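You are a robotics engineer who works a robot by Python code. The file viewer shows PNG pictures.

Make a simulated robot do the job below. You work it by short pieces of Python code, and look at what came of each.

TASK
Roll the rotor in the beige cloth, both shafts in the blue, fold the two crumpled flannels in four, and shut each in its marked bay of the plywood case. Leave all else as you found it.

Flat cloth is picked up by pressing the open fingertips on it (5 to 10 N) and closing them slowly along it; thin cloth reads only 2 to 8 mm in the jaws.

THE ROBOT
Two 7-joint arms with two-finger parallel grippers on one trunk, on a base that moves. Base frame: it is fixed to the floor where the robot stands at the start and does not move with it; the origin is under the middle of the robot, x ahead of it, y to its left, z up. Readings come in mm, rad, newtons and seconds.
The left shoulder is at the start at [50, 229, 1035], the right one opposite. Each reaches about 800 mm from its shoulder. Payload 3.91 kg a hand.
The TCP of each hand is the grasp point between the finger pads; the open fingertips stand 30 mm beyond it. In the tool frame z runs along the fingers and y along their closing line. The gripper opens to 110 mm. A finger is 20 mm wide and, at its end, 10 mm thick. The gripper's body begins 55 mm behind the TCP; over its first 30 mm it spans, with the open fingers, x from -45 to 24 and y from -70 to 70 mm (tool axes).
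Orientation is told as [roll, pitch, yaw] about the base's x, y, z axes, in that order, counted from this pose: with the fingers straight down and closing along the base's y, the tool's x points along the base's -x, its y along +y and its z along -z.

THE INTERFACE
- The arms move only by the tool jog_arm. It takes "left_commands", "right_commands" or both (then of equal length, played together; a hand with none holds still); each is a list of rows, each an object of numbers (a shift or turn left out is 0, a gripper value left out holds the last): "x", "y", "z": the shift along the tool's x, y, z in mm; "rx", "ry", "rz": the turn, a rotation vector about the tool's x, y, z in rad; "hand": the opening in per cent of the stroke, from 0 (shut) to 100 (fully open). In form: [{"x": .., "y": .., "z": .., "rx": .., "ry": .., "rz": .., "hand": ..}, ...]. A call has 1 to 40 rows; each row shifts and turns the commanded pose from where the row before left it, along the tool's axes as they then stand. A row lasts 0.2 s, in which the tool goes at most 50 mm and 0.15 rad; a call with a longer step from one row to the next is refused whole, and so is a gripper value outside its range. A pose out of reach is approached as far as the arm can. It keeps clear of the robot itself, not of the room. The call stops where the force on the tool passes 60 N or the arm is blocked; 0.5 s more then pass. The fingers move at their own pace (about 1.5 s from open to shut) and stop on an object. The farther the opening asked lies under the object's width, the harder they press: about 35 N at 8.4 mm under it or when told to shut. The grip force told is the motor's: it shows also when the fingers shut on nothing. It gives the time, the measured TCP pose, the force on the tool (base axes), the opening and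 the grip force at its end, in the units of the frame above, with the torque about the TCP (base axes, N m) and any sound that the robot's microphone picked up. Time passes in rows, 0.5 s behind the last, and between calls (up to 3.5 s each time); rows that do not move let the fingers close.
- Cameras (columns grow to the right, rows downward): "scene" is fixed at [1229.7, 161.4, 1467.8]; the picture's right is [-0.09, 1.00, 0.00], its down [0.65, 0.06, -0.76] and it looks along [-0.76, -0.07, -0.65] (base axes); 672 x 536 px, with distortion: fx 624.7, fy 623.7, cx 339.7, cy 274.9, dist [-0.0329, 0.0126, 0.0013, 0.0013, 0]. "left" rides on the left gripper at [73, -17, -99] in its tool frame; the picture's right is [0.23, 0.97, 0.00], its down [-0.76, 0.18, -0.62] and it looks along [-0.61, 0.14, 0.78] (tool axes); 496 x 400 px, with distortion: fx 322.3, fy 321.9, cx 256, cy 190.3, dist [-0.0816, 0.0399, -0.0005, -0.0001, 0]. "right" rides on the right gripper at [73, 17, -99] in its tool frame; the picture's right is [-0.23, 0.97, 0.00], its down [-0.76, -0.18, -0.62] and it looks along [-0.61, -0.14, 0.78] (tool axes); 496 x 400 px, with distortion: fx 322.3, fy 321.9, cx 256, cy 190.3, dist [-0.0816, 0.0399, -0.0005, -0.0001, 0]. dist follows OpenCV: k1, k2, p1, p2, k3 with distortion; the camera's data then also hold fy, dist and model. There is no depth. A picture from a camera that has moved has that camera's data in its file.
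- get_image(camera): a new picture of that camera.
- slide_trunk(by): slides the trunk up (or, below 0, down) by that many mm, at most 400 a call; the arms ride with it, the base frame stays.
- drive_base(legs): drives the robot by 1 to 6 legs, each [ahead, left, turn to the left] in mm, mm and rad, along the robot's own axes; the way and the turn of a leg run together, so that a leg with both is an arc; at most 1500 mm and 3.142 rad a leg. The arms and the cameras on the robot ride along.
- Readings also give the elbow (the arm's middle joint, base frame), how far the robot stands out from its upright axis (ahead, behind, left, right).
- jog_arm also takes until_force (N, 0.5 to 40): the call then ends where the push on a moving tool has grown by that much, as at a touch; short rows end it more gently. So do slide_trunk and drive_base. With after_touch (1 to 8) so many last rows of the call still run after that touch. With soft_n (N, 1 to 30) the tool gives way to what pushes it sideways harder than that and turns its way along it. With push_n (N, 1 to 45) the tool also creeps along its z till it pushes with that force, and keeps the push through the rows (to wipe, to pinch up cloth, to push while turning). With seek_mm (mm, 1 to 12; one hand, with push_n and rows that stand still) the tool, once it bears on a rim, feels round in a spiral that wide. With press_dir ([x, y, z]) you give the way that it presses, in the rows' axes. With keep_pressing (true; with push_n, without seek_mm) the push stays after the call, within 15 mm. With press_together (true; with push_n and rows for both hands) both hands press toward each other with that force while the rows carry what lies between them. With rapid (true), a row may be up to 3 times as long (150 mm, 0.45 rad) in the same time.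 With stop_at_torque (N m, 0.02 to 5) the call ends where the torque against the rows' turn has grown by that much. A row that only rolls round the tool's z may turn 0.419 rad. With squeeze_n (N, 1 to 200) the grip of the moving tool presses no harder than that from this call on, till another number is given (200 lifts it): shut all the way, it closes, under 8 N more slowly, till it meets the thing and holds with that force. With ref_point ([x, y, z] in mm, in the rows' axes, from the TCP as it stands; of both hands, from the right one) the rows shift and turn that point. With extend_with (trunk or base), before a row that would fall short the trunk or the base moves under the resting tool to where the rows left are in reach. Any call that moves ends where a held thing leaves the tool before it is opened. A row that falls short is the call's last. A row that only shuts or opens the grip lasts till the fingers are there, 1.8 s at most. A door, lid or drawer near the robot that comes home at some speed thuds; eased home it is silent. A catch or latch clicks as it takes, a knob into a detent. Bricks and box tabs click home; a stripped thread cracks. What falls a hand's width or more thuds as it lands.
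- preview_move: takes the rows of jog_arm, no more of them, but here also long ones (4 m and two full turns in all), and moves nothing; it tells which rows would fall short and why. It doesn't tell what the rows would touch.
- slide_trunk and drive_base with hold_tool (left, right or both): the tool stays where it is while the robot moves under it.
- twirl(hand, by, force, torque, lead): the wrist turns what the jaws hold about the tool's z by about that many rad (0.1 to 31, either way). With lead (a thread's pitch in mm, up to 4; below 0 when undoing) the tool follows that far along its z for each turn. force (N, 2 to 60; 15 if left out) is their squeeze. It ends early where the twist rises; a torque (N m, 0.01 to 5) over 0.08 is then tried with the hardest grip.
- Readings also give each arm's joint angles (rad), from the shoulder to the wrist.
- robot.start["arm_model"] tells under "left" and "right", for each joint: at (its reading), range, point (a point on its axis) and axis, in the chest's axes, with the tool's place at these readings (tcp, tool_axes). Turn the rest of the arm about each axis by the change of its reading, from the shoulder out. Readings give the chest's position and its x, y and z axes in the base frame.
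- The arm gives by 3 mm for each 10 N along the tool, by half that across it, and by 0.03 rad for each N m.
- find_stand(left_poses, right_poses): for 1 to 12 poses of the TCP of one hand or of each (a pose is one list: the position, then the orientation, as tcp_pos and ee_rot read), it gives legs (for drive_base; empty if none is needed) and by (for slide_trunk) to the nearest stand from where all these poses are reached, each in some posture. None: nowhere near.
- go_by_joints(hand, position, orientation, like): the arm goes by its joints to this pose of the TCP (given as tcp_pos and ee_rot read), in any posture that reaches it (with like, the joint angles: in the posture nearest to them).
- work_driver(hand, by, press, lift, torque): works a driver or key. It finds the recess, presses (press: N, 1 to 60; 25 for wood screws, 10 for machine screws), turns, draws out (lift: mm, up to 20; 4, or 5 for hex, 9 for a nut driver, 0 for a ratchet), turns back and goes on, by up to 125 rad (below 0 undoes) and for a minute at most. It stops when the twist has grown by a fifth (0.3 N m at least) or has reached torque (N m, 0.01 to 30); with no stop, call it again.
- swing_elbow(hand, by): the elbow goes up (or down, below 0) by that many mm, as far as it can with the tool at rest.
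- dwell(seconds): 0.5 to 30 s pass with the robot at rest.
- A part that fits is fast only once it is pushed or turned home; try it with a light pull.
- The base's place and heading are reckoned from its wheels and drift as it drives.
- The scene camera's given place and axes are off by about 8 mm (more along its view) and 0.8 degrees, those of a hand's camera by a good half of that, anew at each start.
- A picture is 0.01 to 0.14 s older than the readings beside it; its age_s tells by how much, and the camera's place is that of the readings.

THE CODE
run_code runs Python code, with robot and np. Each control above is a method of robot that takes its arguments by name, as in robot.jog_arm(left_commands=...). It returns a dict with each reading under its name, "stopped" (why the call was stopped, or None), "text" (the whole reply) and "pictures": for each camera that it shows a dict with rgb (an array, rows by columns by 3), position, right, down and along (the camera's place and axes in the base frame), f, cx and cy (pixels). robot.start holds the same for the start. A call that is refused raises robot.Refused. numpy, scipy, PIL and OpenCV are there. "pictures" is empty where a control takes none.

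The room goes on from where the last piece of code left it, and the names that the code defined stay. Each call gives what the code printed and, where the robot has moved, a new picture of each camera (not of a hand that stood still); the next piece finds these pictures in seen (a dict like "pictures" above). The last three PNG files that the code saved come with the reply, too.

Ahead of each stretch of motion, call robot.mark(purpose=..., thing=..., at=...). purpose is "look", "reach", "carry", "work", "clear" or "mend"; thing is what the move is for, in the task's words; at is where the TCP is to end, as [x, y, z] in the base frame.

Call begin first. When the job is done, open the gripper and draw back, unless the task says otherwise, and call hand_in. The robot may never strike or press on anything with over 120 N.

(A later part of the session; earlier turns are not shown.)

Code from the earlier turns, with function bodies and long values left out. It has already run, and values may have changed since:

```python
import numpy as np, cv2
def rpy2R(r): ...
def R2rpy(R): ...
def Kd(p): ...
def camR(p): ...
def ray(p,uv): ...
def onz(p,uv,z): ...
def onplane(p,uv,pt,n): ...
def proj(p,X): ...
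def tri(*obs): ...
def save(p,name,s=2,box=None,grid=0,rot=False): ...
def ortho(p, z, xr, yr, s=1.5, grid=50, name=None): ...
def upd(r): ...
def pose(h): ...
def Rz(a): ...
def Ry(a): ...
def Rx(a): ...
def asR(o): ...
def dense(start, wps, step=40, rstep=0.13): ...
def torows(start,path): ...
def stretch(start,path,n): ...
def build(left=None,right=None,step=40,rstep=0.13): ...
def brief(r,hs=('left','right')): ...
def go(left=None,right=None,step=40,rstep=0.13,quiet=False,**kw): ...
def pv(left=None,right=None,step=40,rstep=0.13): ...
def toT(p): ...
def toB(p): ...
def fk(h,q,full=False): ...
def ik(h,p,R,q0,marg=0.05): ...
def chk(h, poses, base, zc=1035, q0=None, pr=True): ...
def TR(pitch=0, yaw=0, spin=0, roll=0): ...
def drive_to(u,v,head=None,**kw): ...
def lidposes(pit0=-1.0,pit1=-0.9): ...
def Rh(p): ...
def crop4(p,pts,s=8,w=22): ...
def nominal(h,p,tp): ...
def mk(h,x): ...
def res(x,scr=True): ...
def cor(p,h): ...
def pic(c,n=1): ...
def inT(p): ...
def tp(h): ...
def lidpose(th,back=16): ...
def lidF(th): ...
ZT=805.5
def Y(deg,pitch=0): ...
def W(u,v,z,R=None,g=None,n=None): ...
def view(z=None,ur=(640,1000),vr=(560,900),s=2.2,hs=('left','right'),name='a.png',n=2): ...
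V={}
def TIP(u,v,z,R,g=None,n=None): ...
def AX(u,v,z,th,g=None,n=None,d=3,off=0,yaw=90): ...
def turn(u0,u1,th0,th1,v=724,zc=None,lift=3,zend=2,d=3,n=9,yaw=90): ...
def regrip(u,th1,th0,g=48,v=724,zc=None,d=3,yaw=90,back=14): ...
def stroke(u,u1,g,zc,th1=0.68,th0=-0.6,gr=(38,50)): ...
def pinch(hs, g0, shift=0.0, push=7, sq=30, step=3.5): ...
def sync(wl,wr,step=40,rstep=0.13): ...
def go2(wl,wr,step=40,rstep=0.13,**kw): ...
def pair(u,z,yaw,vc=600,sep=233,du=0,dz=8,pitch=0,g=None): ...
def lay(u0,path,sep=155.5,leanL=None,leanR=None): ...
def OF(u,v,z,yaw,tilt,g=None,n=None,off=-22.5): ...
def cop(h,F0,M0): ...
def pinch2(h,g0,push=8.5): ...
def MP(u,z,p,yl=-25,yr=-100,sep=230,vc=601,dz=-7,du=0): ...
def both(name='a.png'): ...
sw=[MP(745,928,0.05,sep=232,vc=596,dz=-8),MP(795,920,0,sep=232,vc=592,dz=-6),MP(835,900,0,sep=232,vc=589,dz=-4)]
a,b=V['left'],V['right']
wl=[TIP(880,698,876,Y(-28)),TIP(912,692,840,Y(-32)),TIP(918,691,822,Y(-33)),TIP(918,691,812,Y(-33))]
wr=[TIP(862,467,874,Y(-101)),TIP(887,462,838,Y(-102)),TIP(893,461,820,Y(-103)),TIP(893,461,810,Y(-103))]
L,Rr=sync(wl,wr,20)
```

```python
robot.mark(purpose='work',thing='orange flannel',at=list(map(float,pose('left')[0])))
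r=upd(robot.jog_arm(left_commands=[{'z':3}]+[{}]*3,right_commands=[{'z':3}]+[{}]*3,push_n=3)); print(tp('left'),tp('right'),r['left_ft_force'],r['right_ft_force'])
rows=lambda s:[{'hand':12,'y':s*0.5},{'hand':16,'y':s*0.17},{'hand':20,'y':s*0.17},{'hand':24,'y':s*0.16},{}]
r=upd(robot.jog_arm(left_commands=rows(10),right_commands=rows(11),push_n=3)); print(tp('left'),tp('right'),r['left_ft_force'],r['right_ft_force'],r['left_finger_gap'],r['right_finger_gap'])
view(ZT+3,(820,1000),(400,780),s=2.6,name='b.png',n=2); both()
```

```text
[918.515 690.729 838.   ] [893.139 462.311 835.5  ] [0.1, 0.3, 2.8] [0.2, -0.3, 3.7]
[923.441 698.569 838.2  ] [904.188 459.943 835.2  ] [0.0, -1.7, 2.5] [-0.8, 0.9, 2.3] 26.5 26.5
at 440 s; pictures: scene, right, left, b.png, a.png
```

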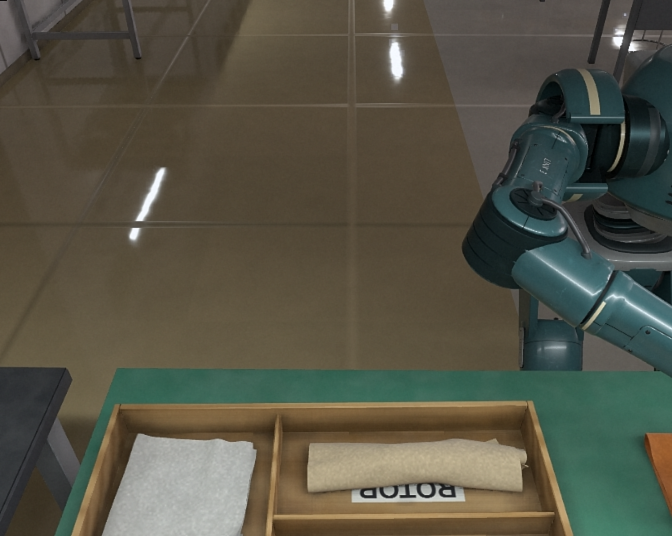

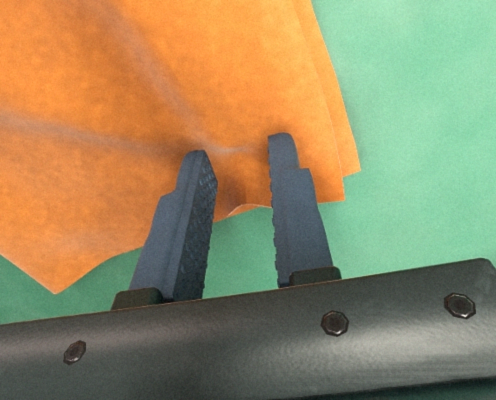

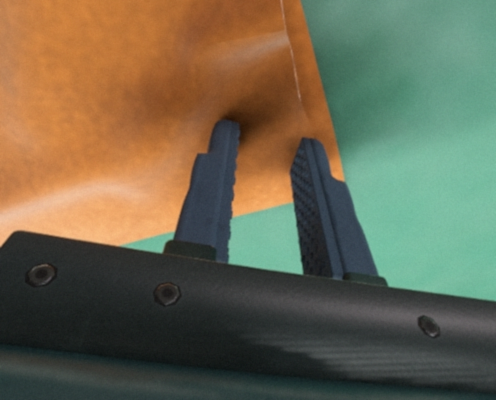

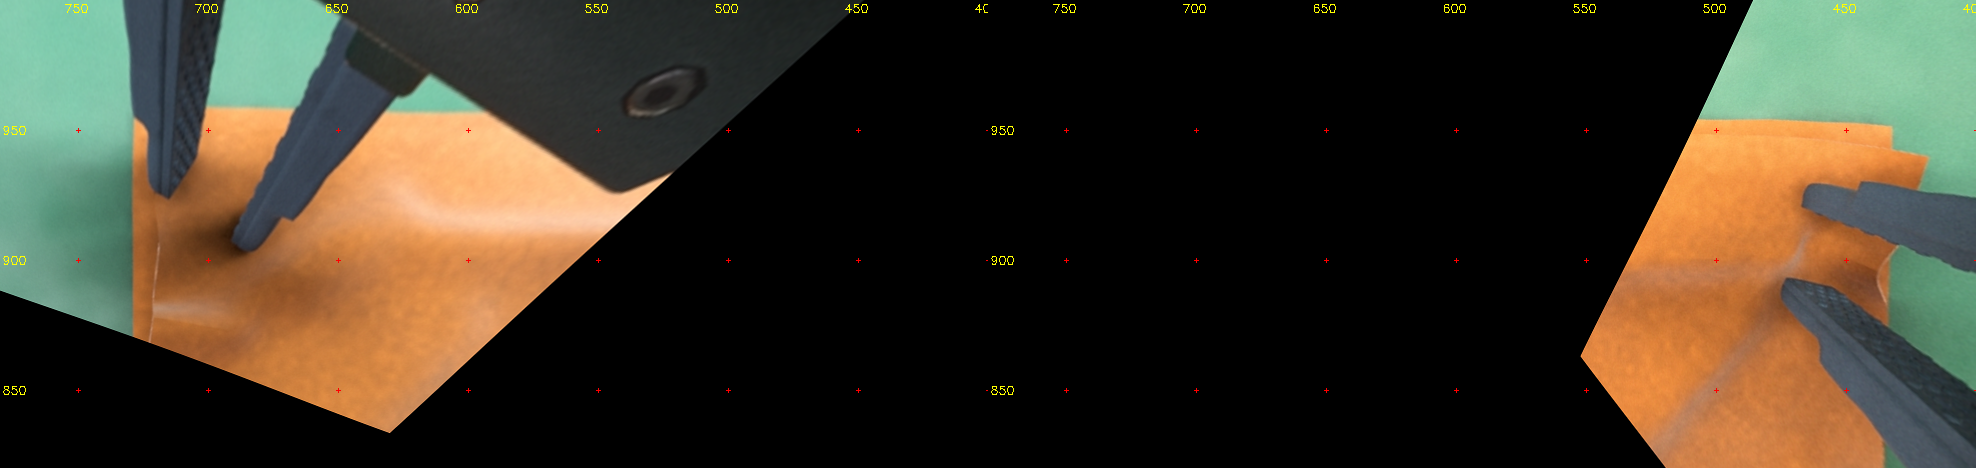

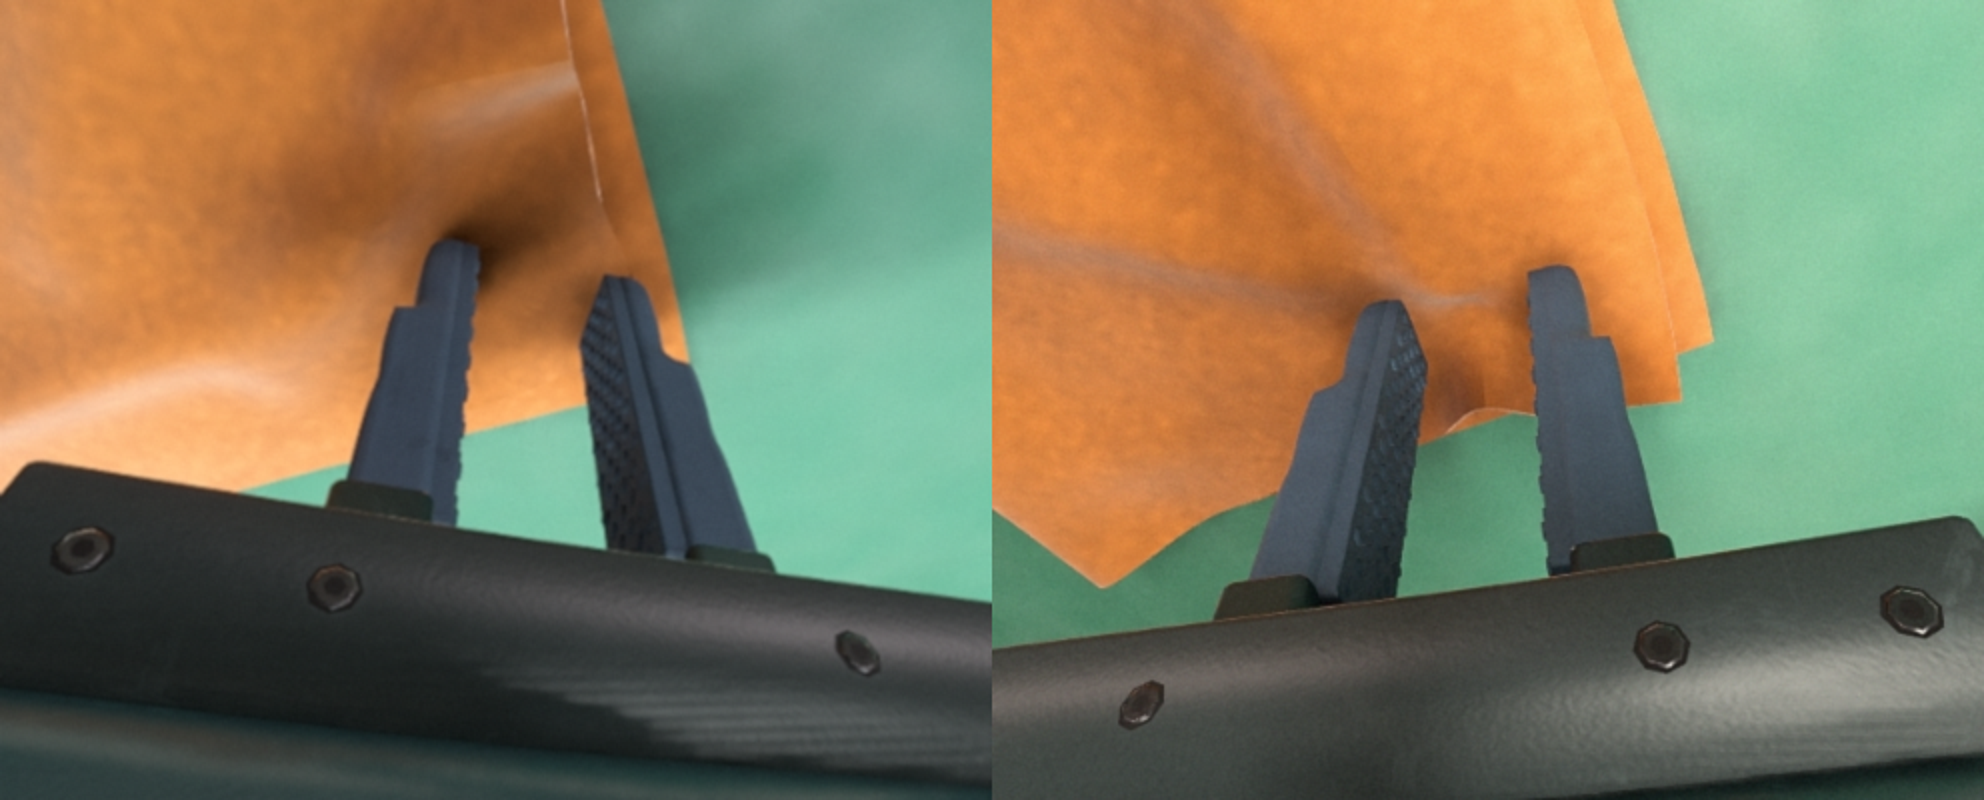

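```python
robot.mark(purpose='reach',thing='orange flannel, centre line',at=list(map(float,toB([780,660,975]))))
tl,tr=tp('left'),tp('right')
wl=[W(tl[0],tl[1],868,Y(-33),24),W(870,700,940,Y(-20),34),W(785,690,985,Y(0),42)]
wr=[W(tr[0],tr[1],866,Y(-103),24),W(908,470,940,Y(-65),34),W(915,505,985,Y(-5),42)]
L,Rr=sync(wl,wr,40); pv(L,Rr,49.9,0.1499)
r=go2(wl,wr,40)
view(ZT+3,(700,1000),(400,770),s=2.7,name='b.png',n=3); both()
```

```text
rows 16 | every row is in reach
sep [239, 237, 235, 234, 233, 233, 233, 230, 227, 225, 224, 223, 223, 223, 224, 226]
t 443.1 stopped: None base [352.0, 611.8, 0.087] chest [349.6, 611.5, 1061.0]
  left [729.1, 749.9, 984.2] [-0.002, 0.002, 0.072] F [0.1, 0.0, -0.1] M [0.0, 0.0, 0.0] gap 46.6 0.0 elb [607.8, 1024.9, 1168.8] q [2.0, 0.611, -1.696, 1.936, -1.199, 1.562, -1.852]
  right [872.1, 574.5, 984.3] [-0.002, -0.005, -0.003] F [0.4, 0.1, 0.0] M [-0.01, 0.06, -0.01] gap 46.6 0.1 elb [710.9, 322.2, 1142.0] q [1.852, 0.358, -1.637, 1.342, -1.326, 1.66, -2.066]
  >> left joints allow a turn about the tool's z of: [1.222, -5.236]
  >> right joints allow a turn about the tool's z of: [5.411, -0.873]
at 443 s; pictures: scene, right, left, b.png, a.png
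```

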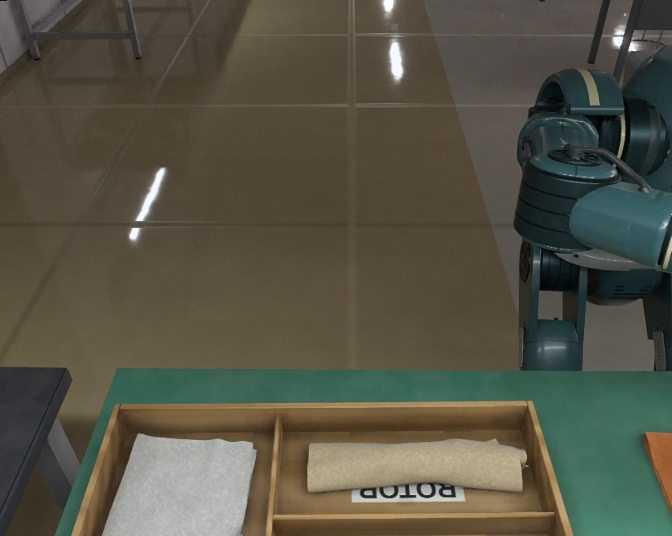

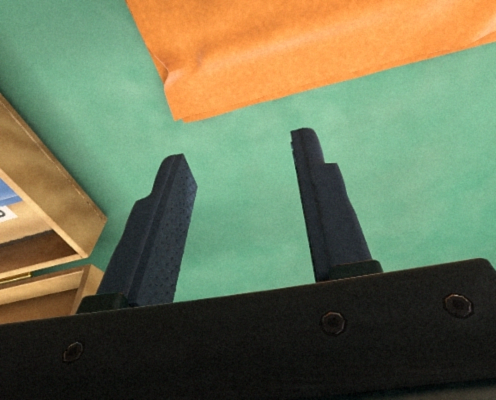

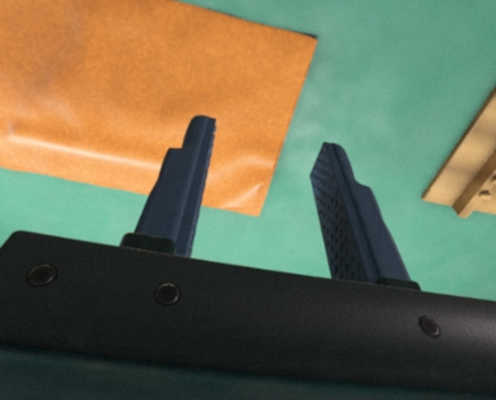

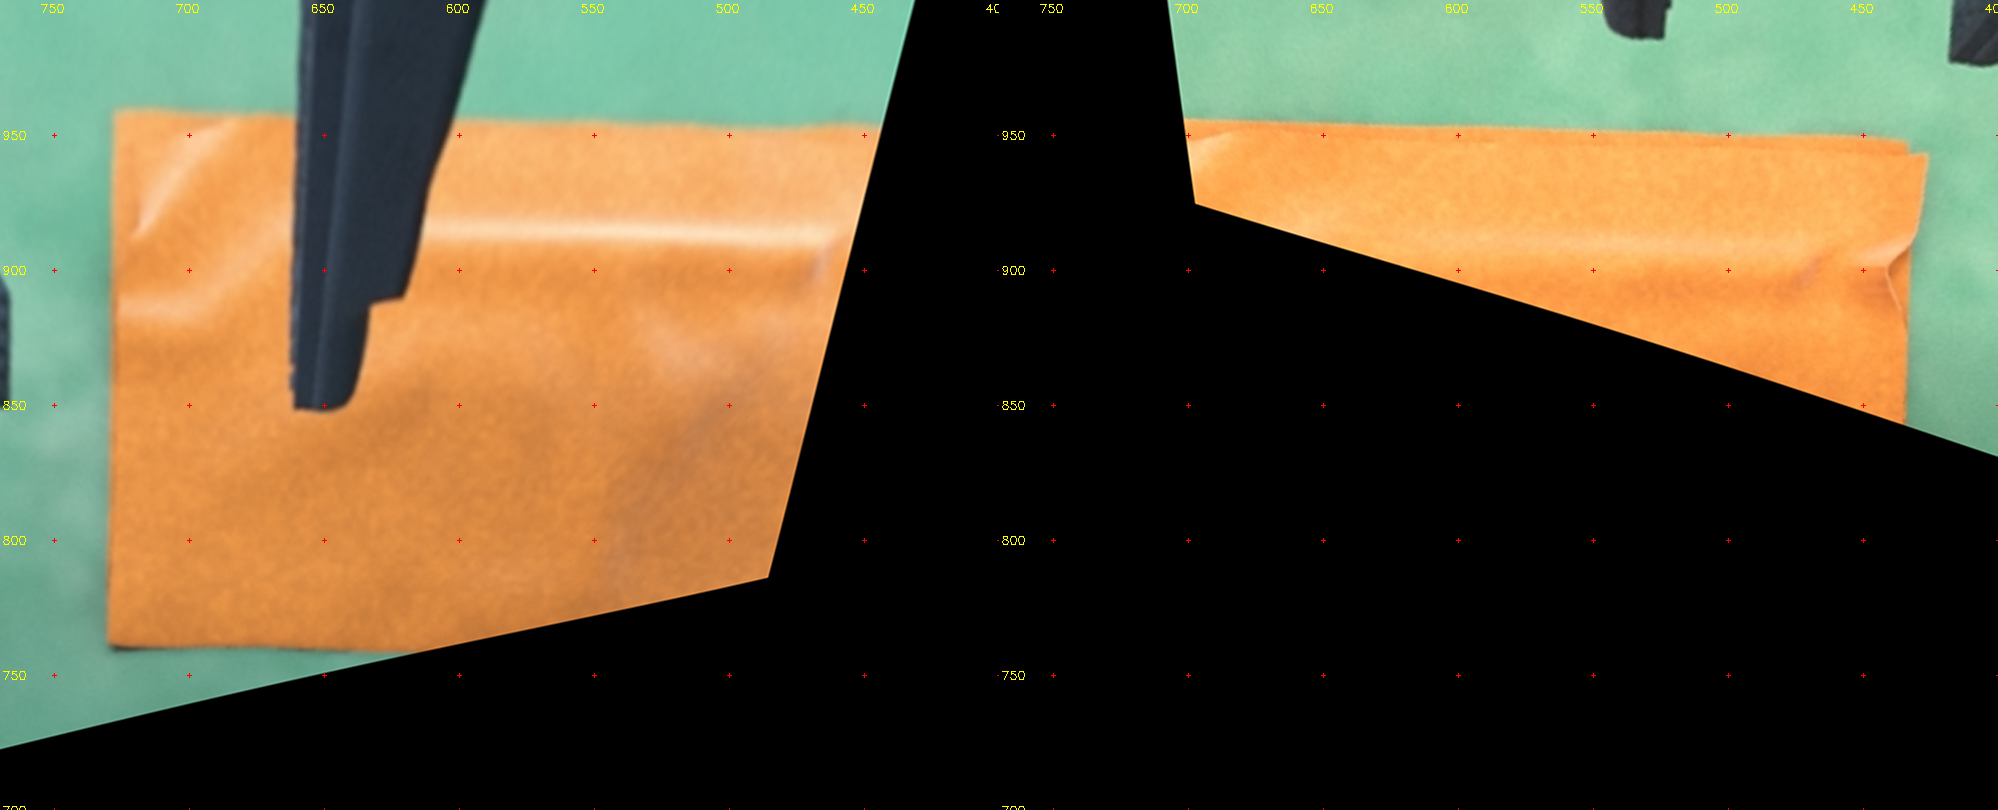

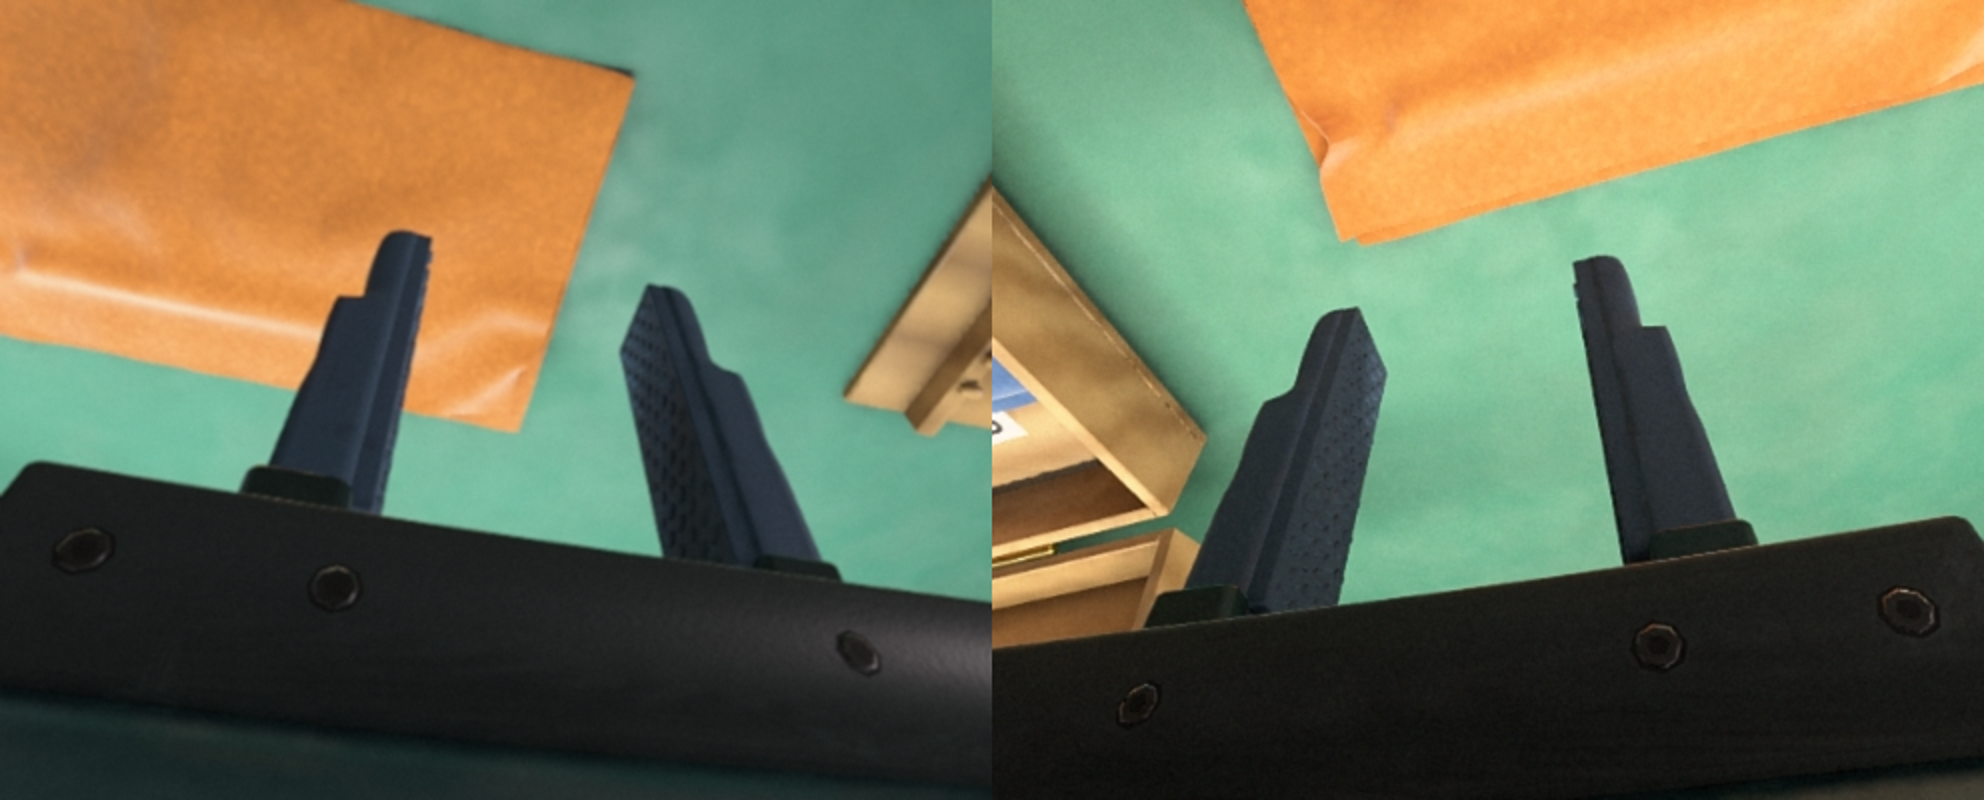

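```python
robot.mark(purpose='reach',thing='orange flannel, centre line',at=list(map(float,toB([775,581,838]))))
wl=[W(765,630,925,Y(0),42),W(772,584,872,Y(0),42),W(775,581,845,Y(0),42)]
wr=[W(932,560,925,Y(0),42),W(931.5,579,871,Y(0),42),W(930.5,580,843,Y(0),42)]
L,Rr=sync(wl,wr,30); pv(L,Rr,49.9,0.1499)
r=go2(wl,wr,30)
FM={h:(np.array(r[h+'_ft_force']),np.array(r[h+'_moment'])) for h in ('left','right')}
r=upd(robot.jog_arm(left_commands=[{}]*7,right_commands=[{}]*7,push_n=8.5))
for h in FM: print(h,tp(h),r[h+'_ee_rot'],cop(h,*FM[h]))
view(ZT+3,(700,1000),(400,770),s=2.7,name='b.png',n=2)
```

```text
rows 7 | every row is in reach
sep [204, 188, 181, 171, 164, 159, 155]
t 445.0 stopped: None base [352.0, 611.8, 0.087] chest [349.4, 611.6, 1061.7]
  left [727.8, 639.8, 844.0] [0.0, 0.005, 0.082] F [0.0, -0.1, 0.0] M [0.03, -0.01, -0.01] gap 46.6 0.2 elb [675.0, 924.1, 1116.2] q [1.766, 0.241, -1.866, 1.826, -1.436, 1.286, -1.607]
  right [882.4, 650.8, 841.8] [0.002, -0.002, 0.071] F [-0.1, -0.4, -0.2] M [0.06, -0.02, 0.0] gap 46.6 0.2 elb [729.1, 394.0, 1069.1] q [1.604, 0.126, -1.735, 1.148, -1.475, 1.438, -2.114]
  >> left joints allow a turn about the tool's z of: [1.396, -5.236]
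  >> right joints allow a turn about the tool's z of: [5.411, -0.873]
left [775.295 580.553 836.7  ] [-0.004, 0.0, 0.084] (np.float64(-9.605166923786177), array([ 0. ,  2.2, -9.2]), array([ 23., -38., -20.]))
right [930.289 579.573 834.9  ] [0.002, -0.005, 0.071] (np.float64(-5.740620869732053), array([ 0. , -1. , -9.9]), array([ 86.,  56., -10.]))
at 447 s; pictures: scene, right, left, b.png
```

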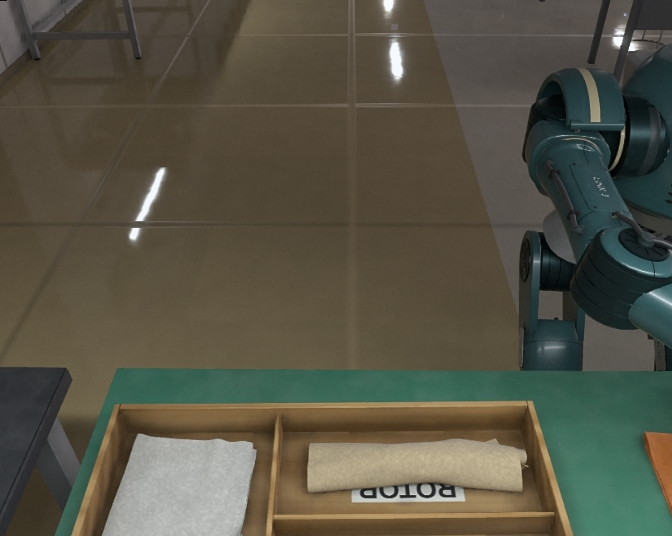

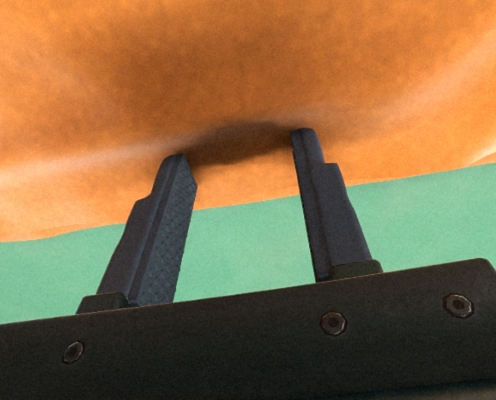

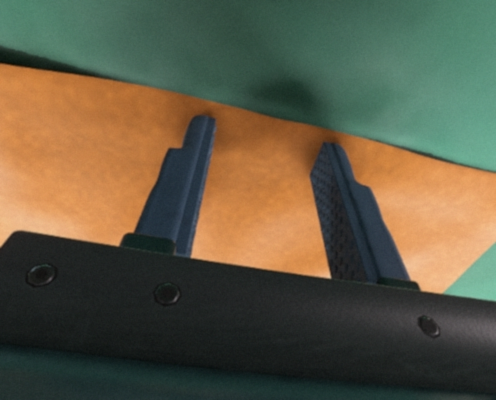

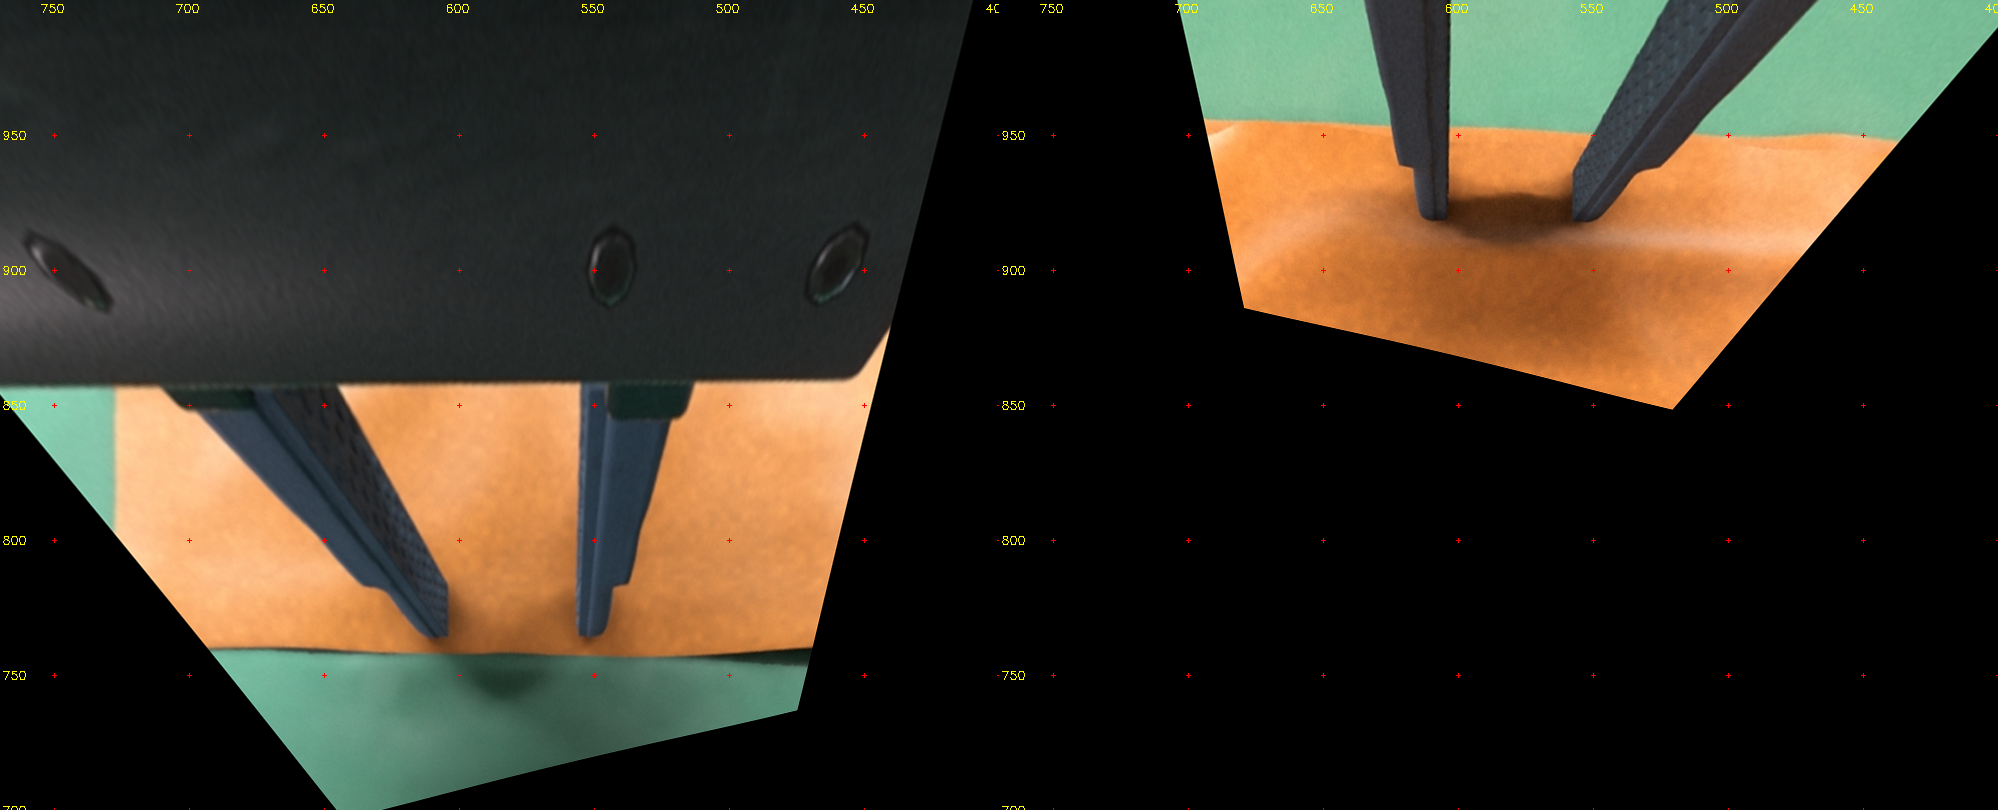

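```python
n=12; rows=[{'hand':float(42*(1-(i+1)/n))} for i in range(n)]+[{}]*3
r=upd(robot.jog_arm(left_commands=rows,right_commands=rows,push_n=8.5,squeeze_n=30))
for h in FM: print(h,tp(h),r[h+'_finger_gap'],r[h+'_gripper_force'])
both()
```

```text
left [776.184 580.384 837.   ] 4.4 0.2
right [930.76  581.743 839.   ] 7.5 18.9
at 451 s; pictures: scene, right, left, a.png
```

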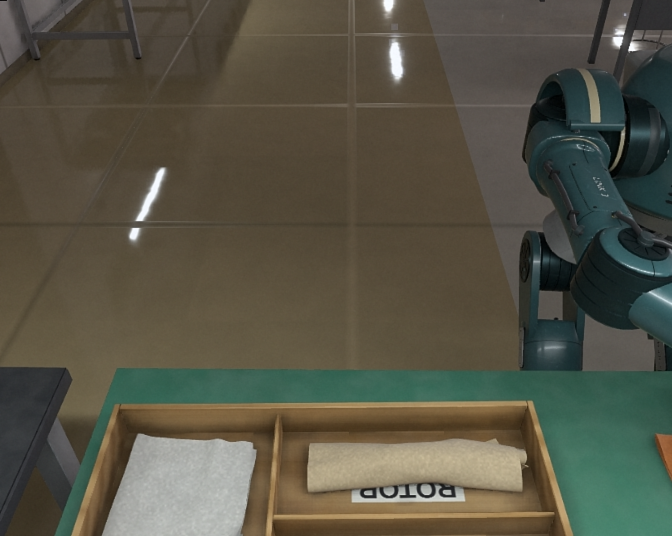

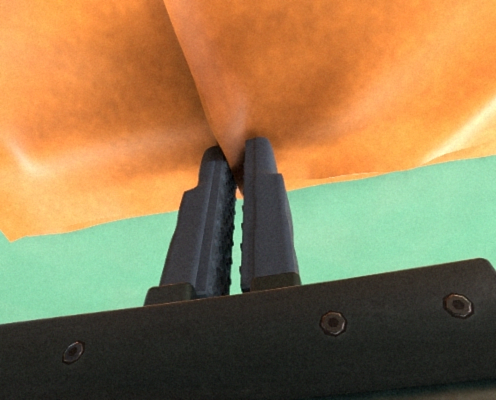

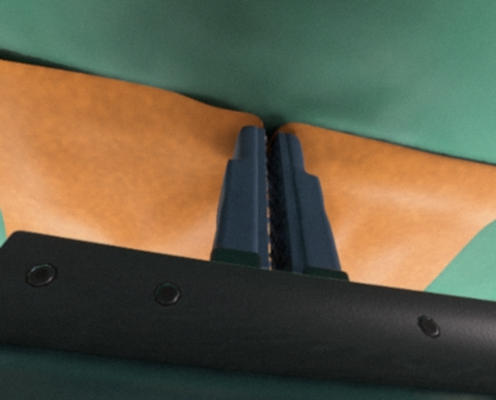

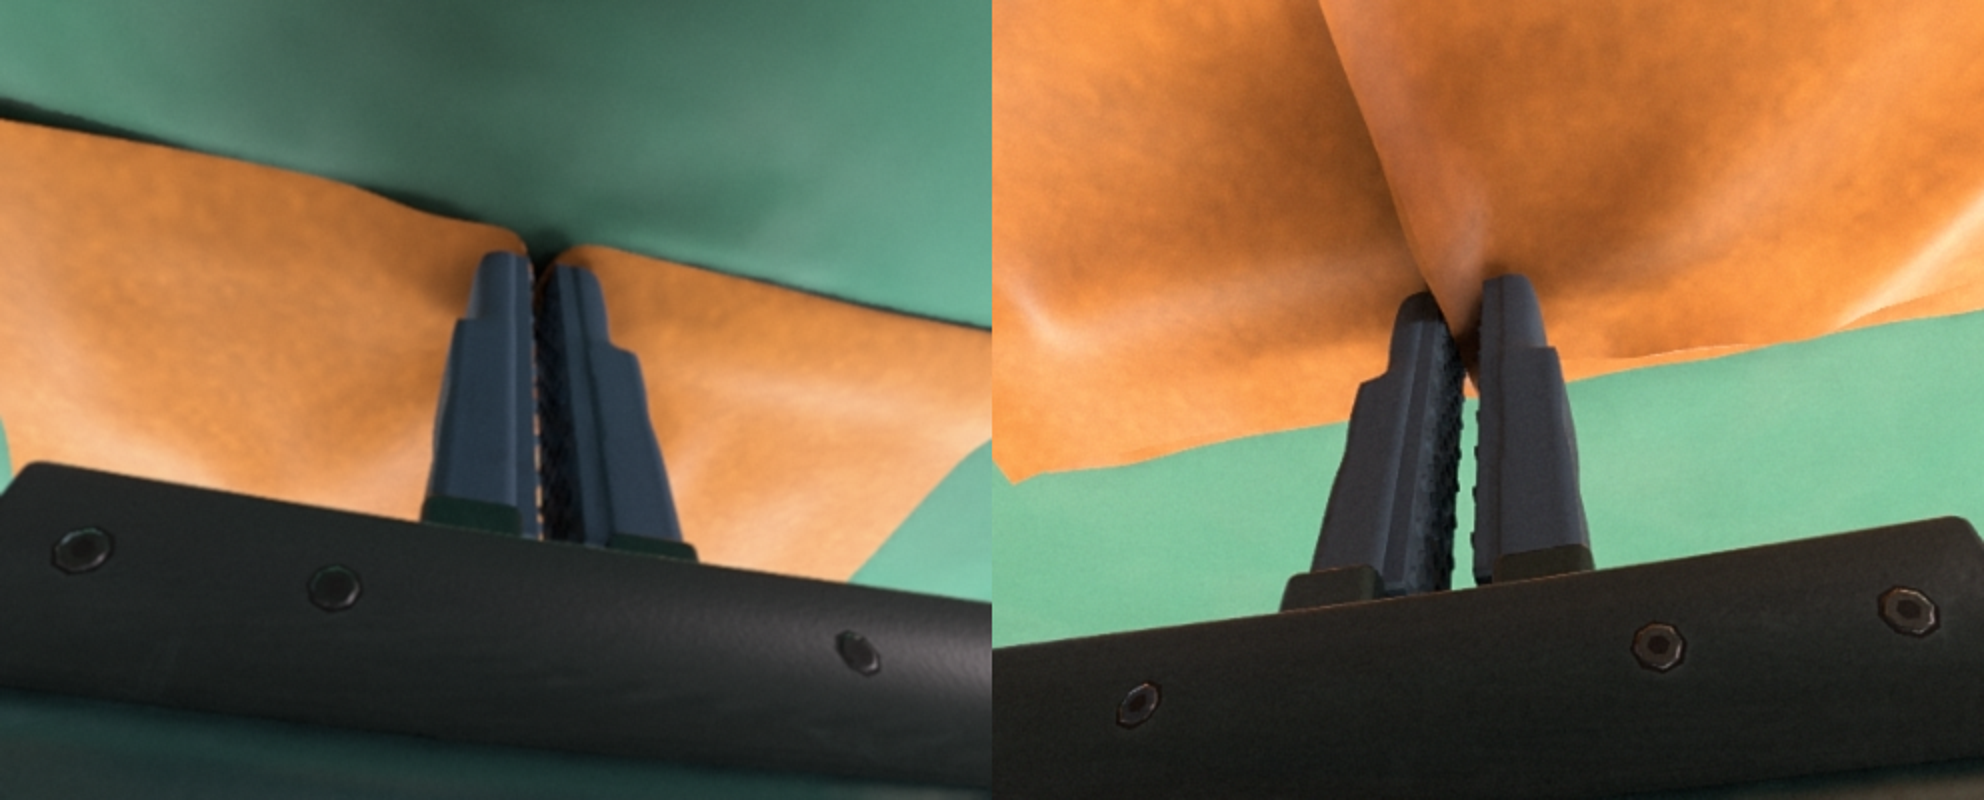

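```python
print(r['stopped']); print(r['text'])
save(pic('right',6),'r.png',6,box=(170,90,320,230)); save(pic('left',6),'l.png',6,box=(200,80,350,220))
```

```text
stopped in row 11 (left hand): the held thing left the tool; the commanded pose is now the measured one
time_s: 451.3
left_tcp_pos: [728.6, 639.1, 837.0]
left_ee_rot: [-0.004, -0.004, 0.08]
left_ft_force: [0.3, 0.1, 1.7]
left_mean force: [0.34, -0.43, 8.34]
left_moment: [0.01, -0.02, 0.0]
left_finger_gap: 4.4
left_gripper_force: 0.2
left_joint angles: [1.752, 0.239, -1.873, 1.824, -1.461, 1.274, -1.602]
left_elbow: [676.0, 924.0, 1110.9]
right_tcp_pos: [882.6, 652.5, 839.0]
right_ee_rot: [0.014, -0.003, 0.071]
right_ft_force: [-0.6, 0.2, 5.1]
right_mean force: [-0.05, 0.03, 8.66]
right_moment: [0.08, 0.09, 0.01]
right_finger_gap: 7.5
right_gripper_force: 18.9
right_joint angles: [1.597, 0.126, -1.73, 1.147, -1.477, 1.426, -2.117]
right_elbow: [729.1, 393.9, 1066.0]
left joints allow a turn about the tool's z of: [1.396, -5.061]
right joints allow a turn about the tool's z of: [5.061, -0.873]
trunk travel left (down, up): [-282.0, 221.0]
robot x, y, heading: [352.0, 611.8, 0.087]
stands out: [580.0, 300.0, 340.0, 310.0]
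chest position: [349.0, 611.2, 1061.4]
chest axes: [[0.9964, 0.0844, 0.0008], [-0.0844, 0.9964, -0.0001], [-0.0008, 0.0, 1.0]]
stopped in row 11 (left hand): the held thing left the tool; the commanded pose is now the measured one
at 451 s; pictures: r.png, l.png
```

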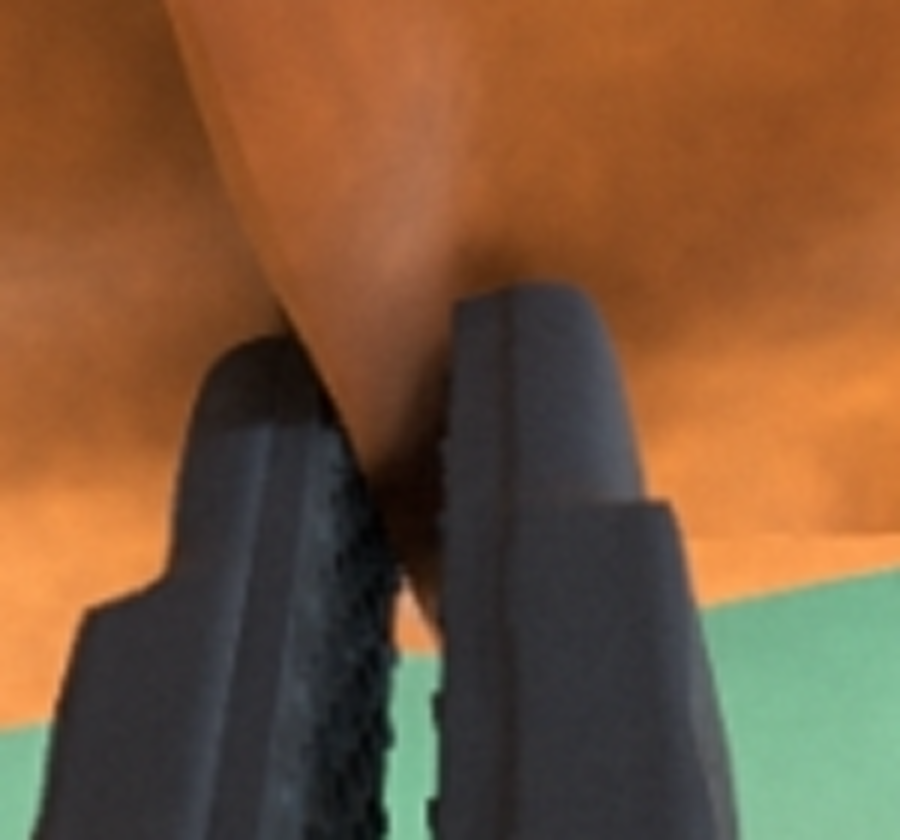

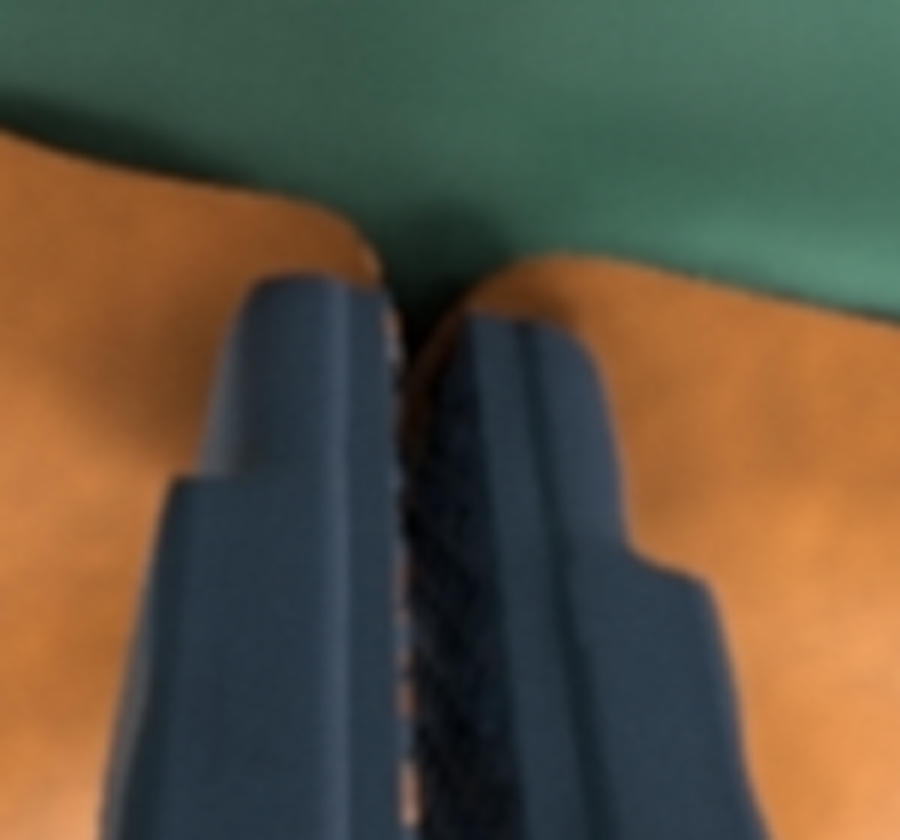

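```python
view(ZT+2,(840,1000),(420,740),s=5,hs=('right',),name='b.png',n=4)
view(ZT+2,(720,900),(420,760),s=5,hs=('left',),name='c.png',n=4)
```

```text
at 451 s; pictures: b.png, c.png
```

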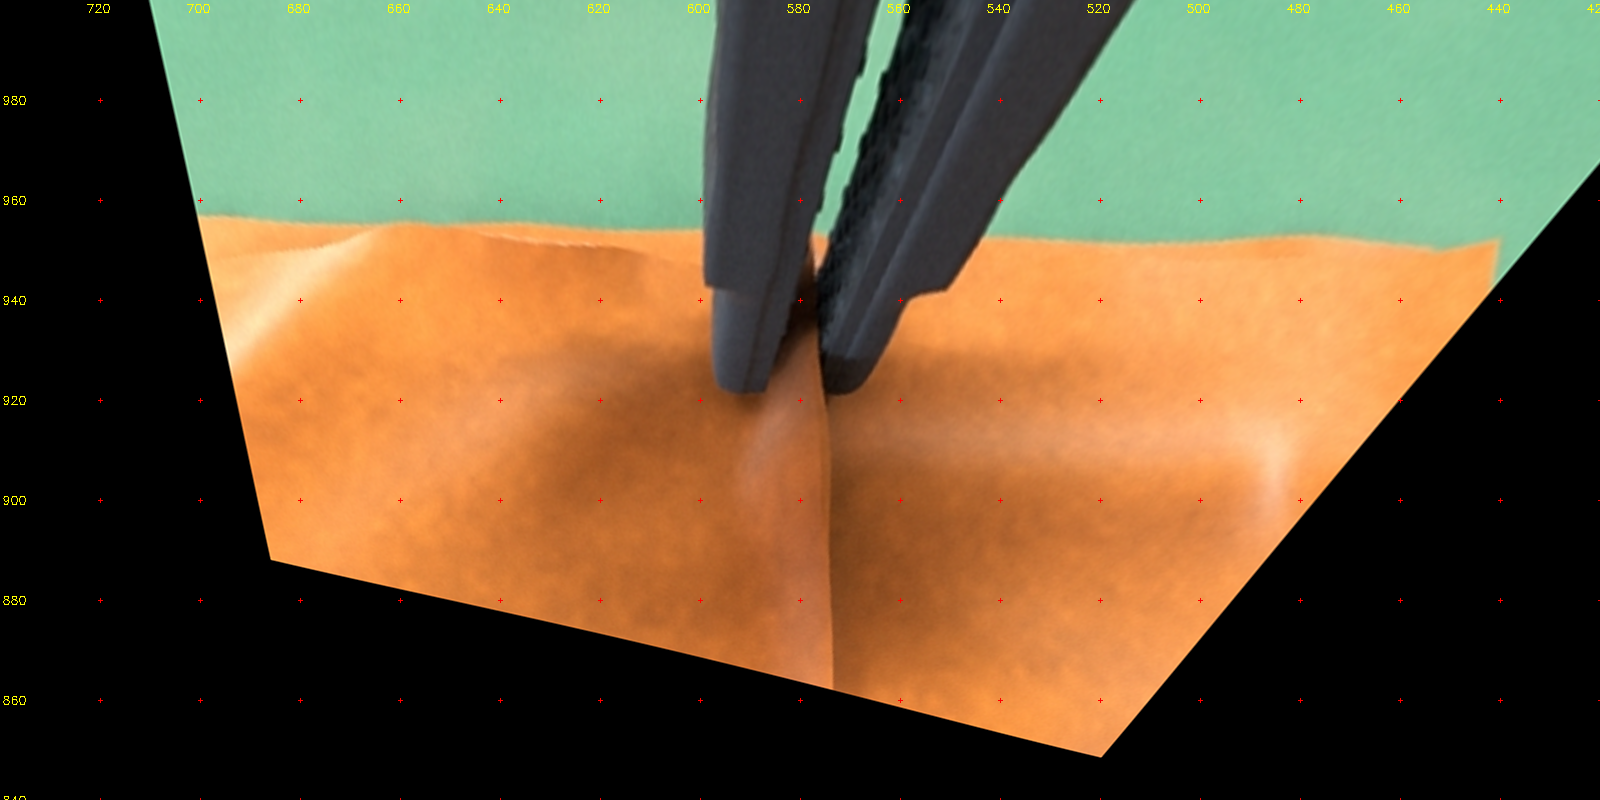

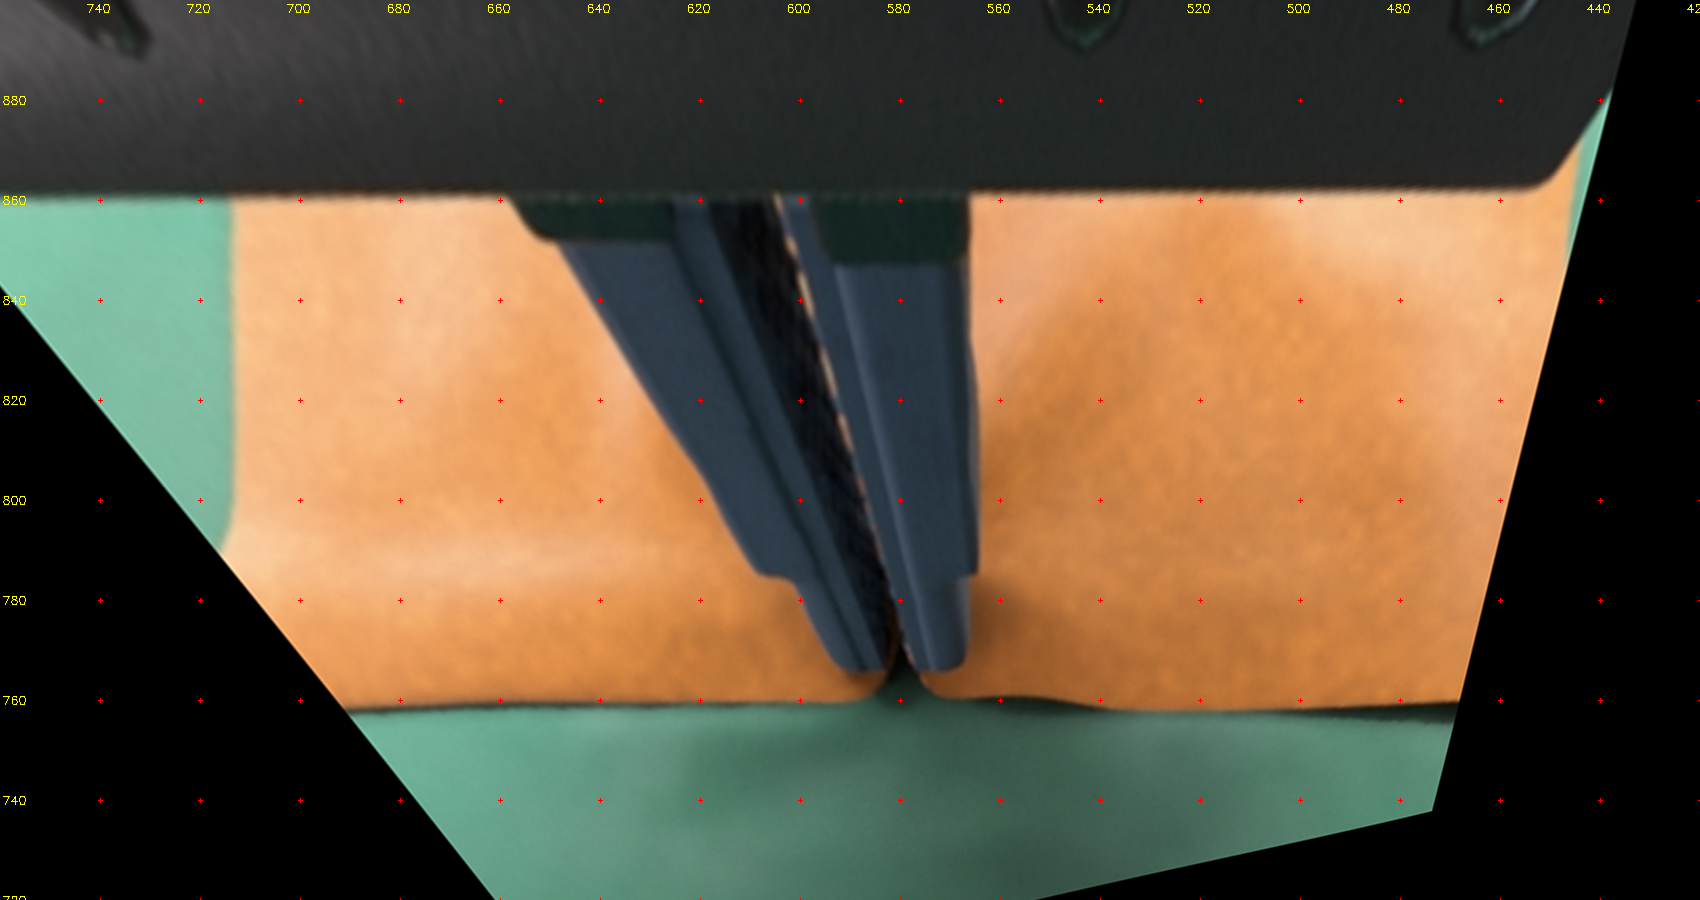

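```python
r=upd(robot.jog_arm(left_commands=[{'hand':0,'z':0.8},{'hand':0},{}],right_commands=[{'hand':0},{'hand':0},{}],squeeze_n=30)); print(r['stopped'])
for h in FM: print(h,tp(h),r[h+'_finger_gap'],r[h+'_gripper_force'])
if r['left_gripper_force']>10 and r['left_finger_gap']>1.5:
    robot.mark(purpose='carry',thing='orange flannel',at=list(map(float,toB([800,580,1050]))))
    r=go2([W(776,580.5,862,Y(0))],[W(931,581,862,Y(0))],10,quiet=True); print(r['stopped'])
    for h in FM: print(h,tp(h),r[h+'_finger_gap'],r[h+'_gripper_force'])
both()
```

```text
None
left [775.885 580.407 837.   ] 2.0 31.5
right [930.568 581.858 839.4  ] 6.8 26.9
sep [154, 154, 155]
None
left [776.33  580.974 860.7  ] 2.0 31.4
right [931.104 581.014 858.9  ] 4.4 34.8
at 454 s; pictures: scene, right, left, a.png
```

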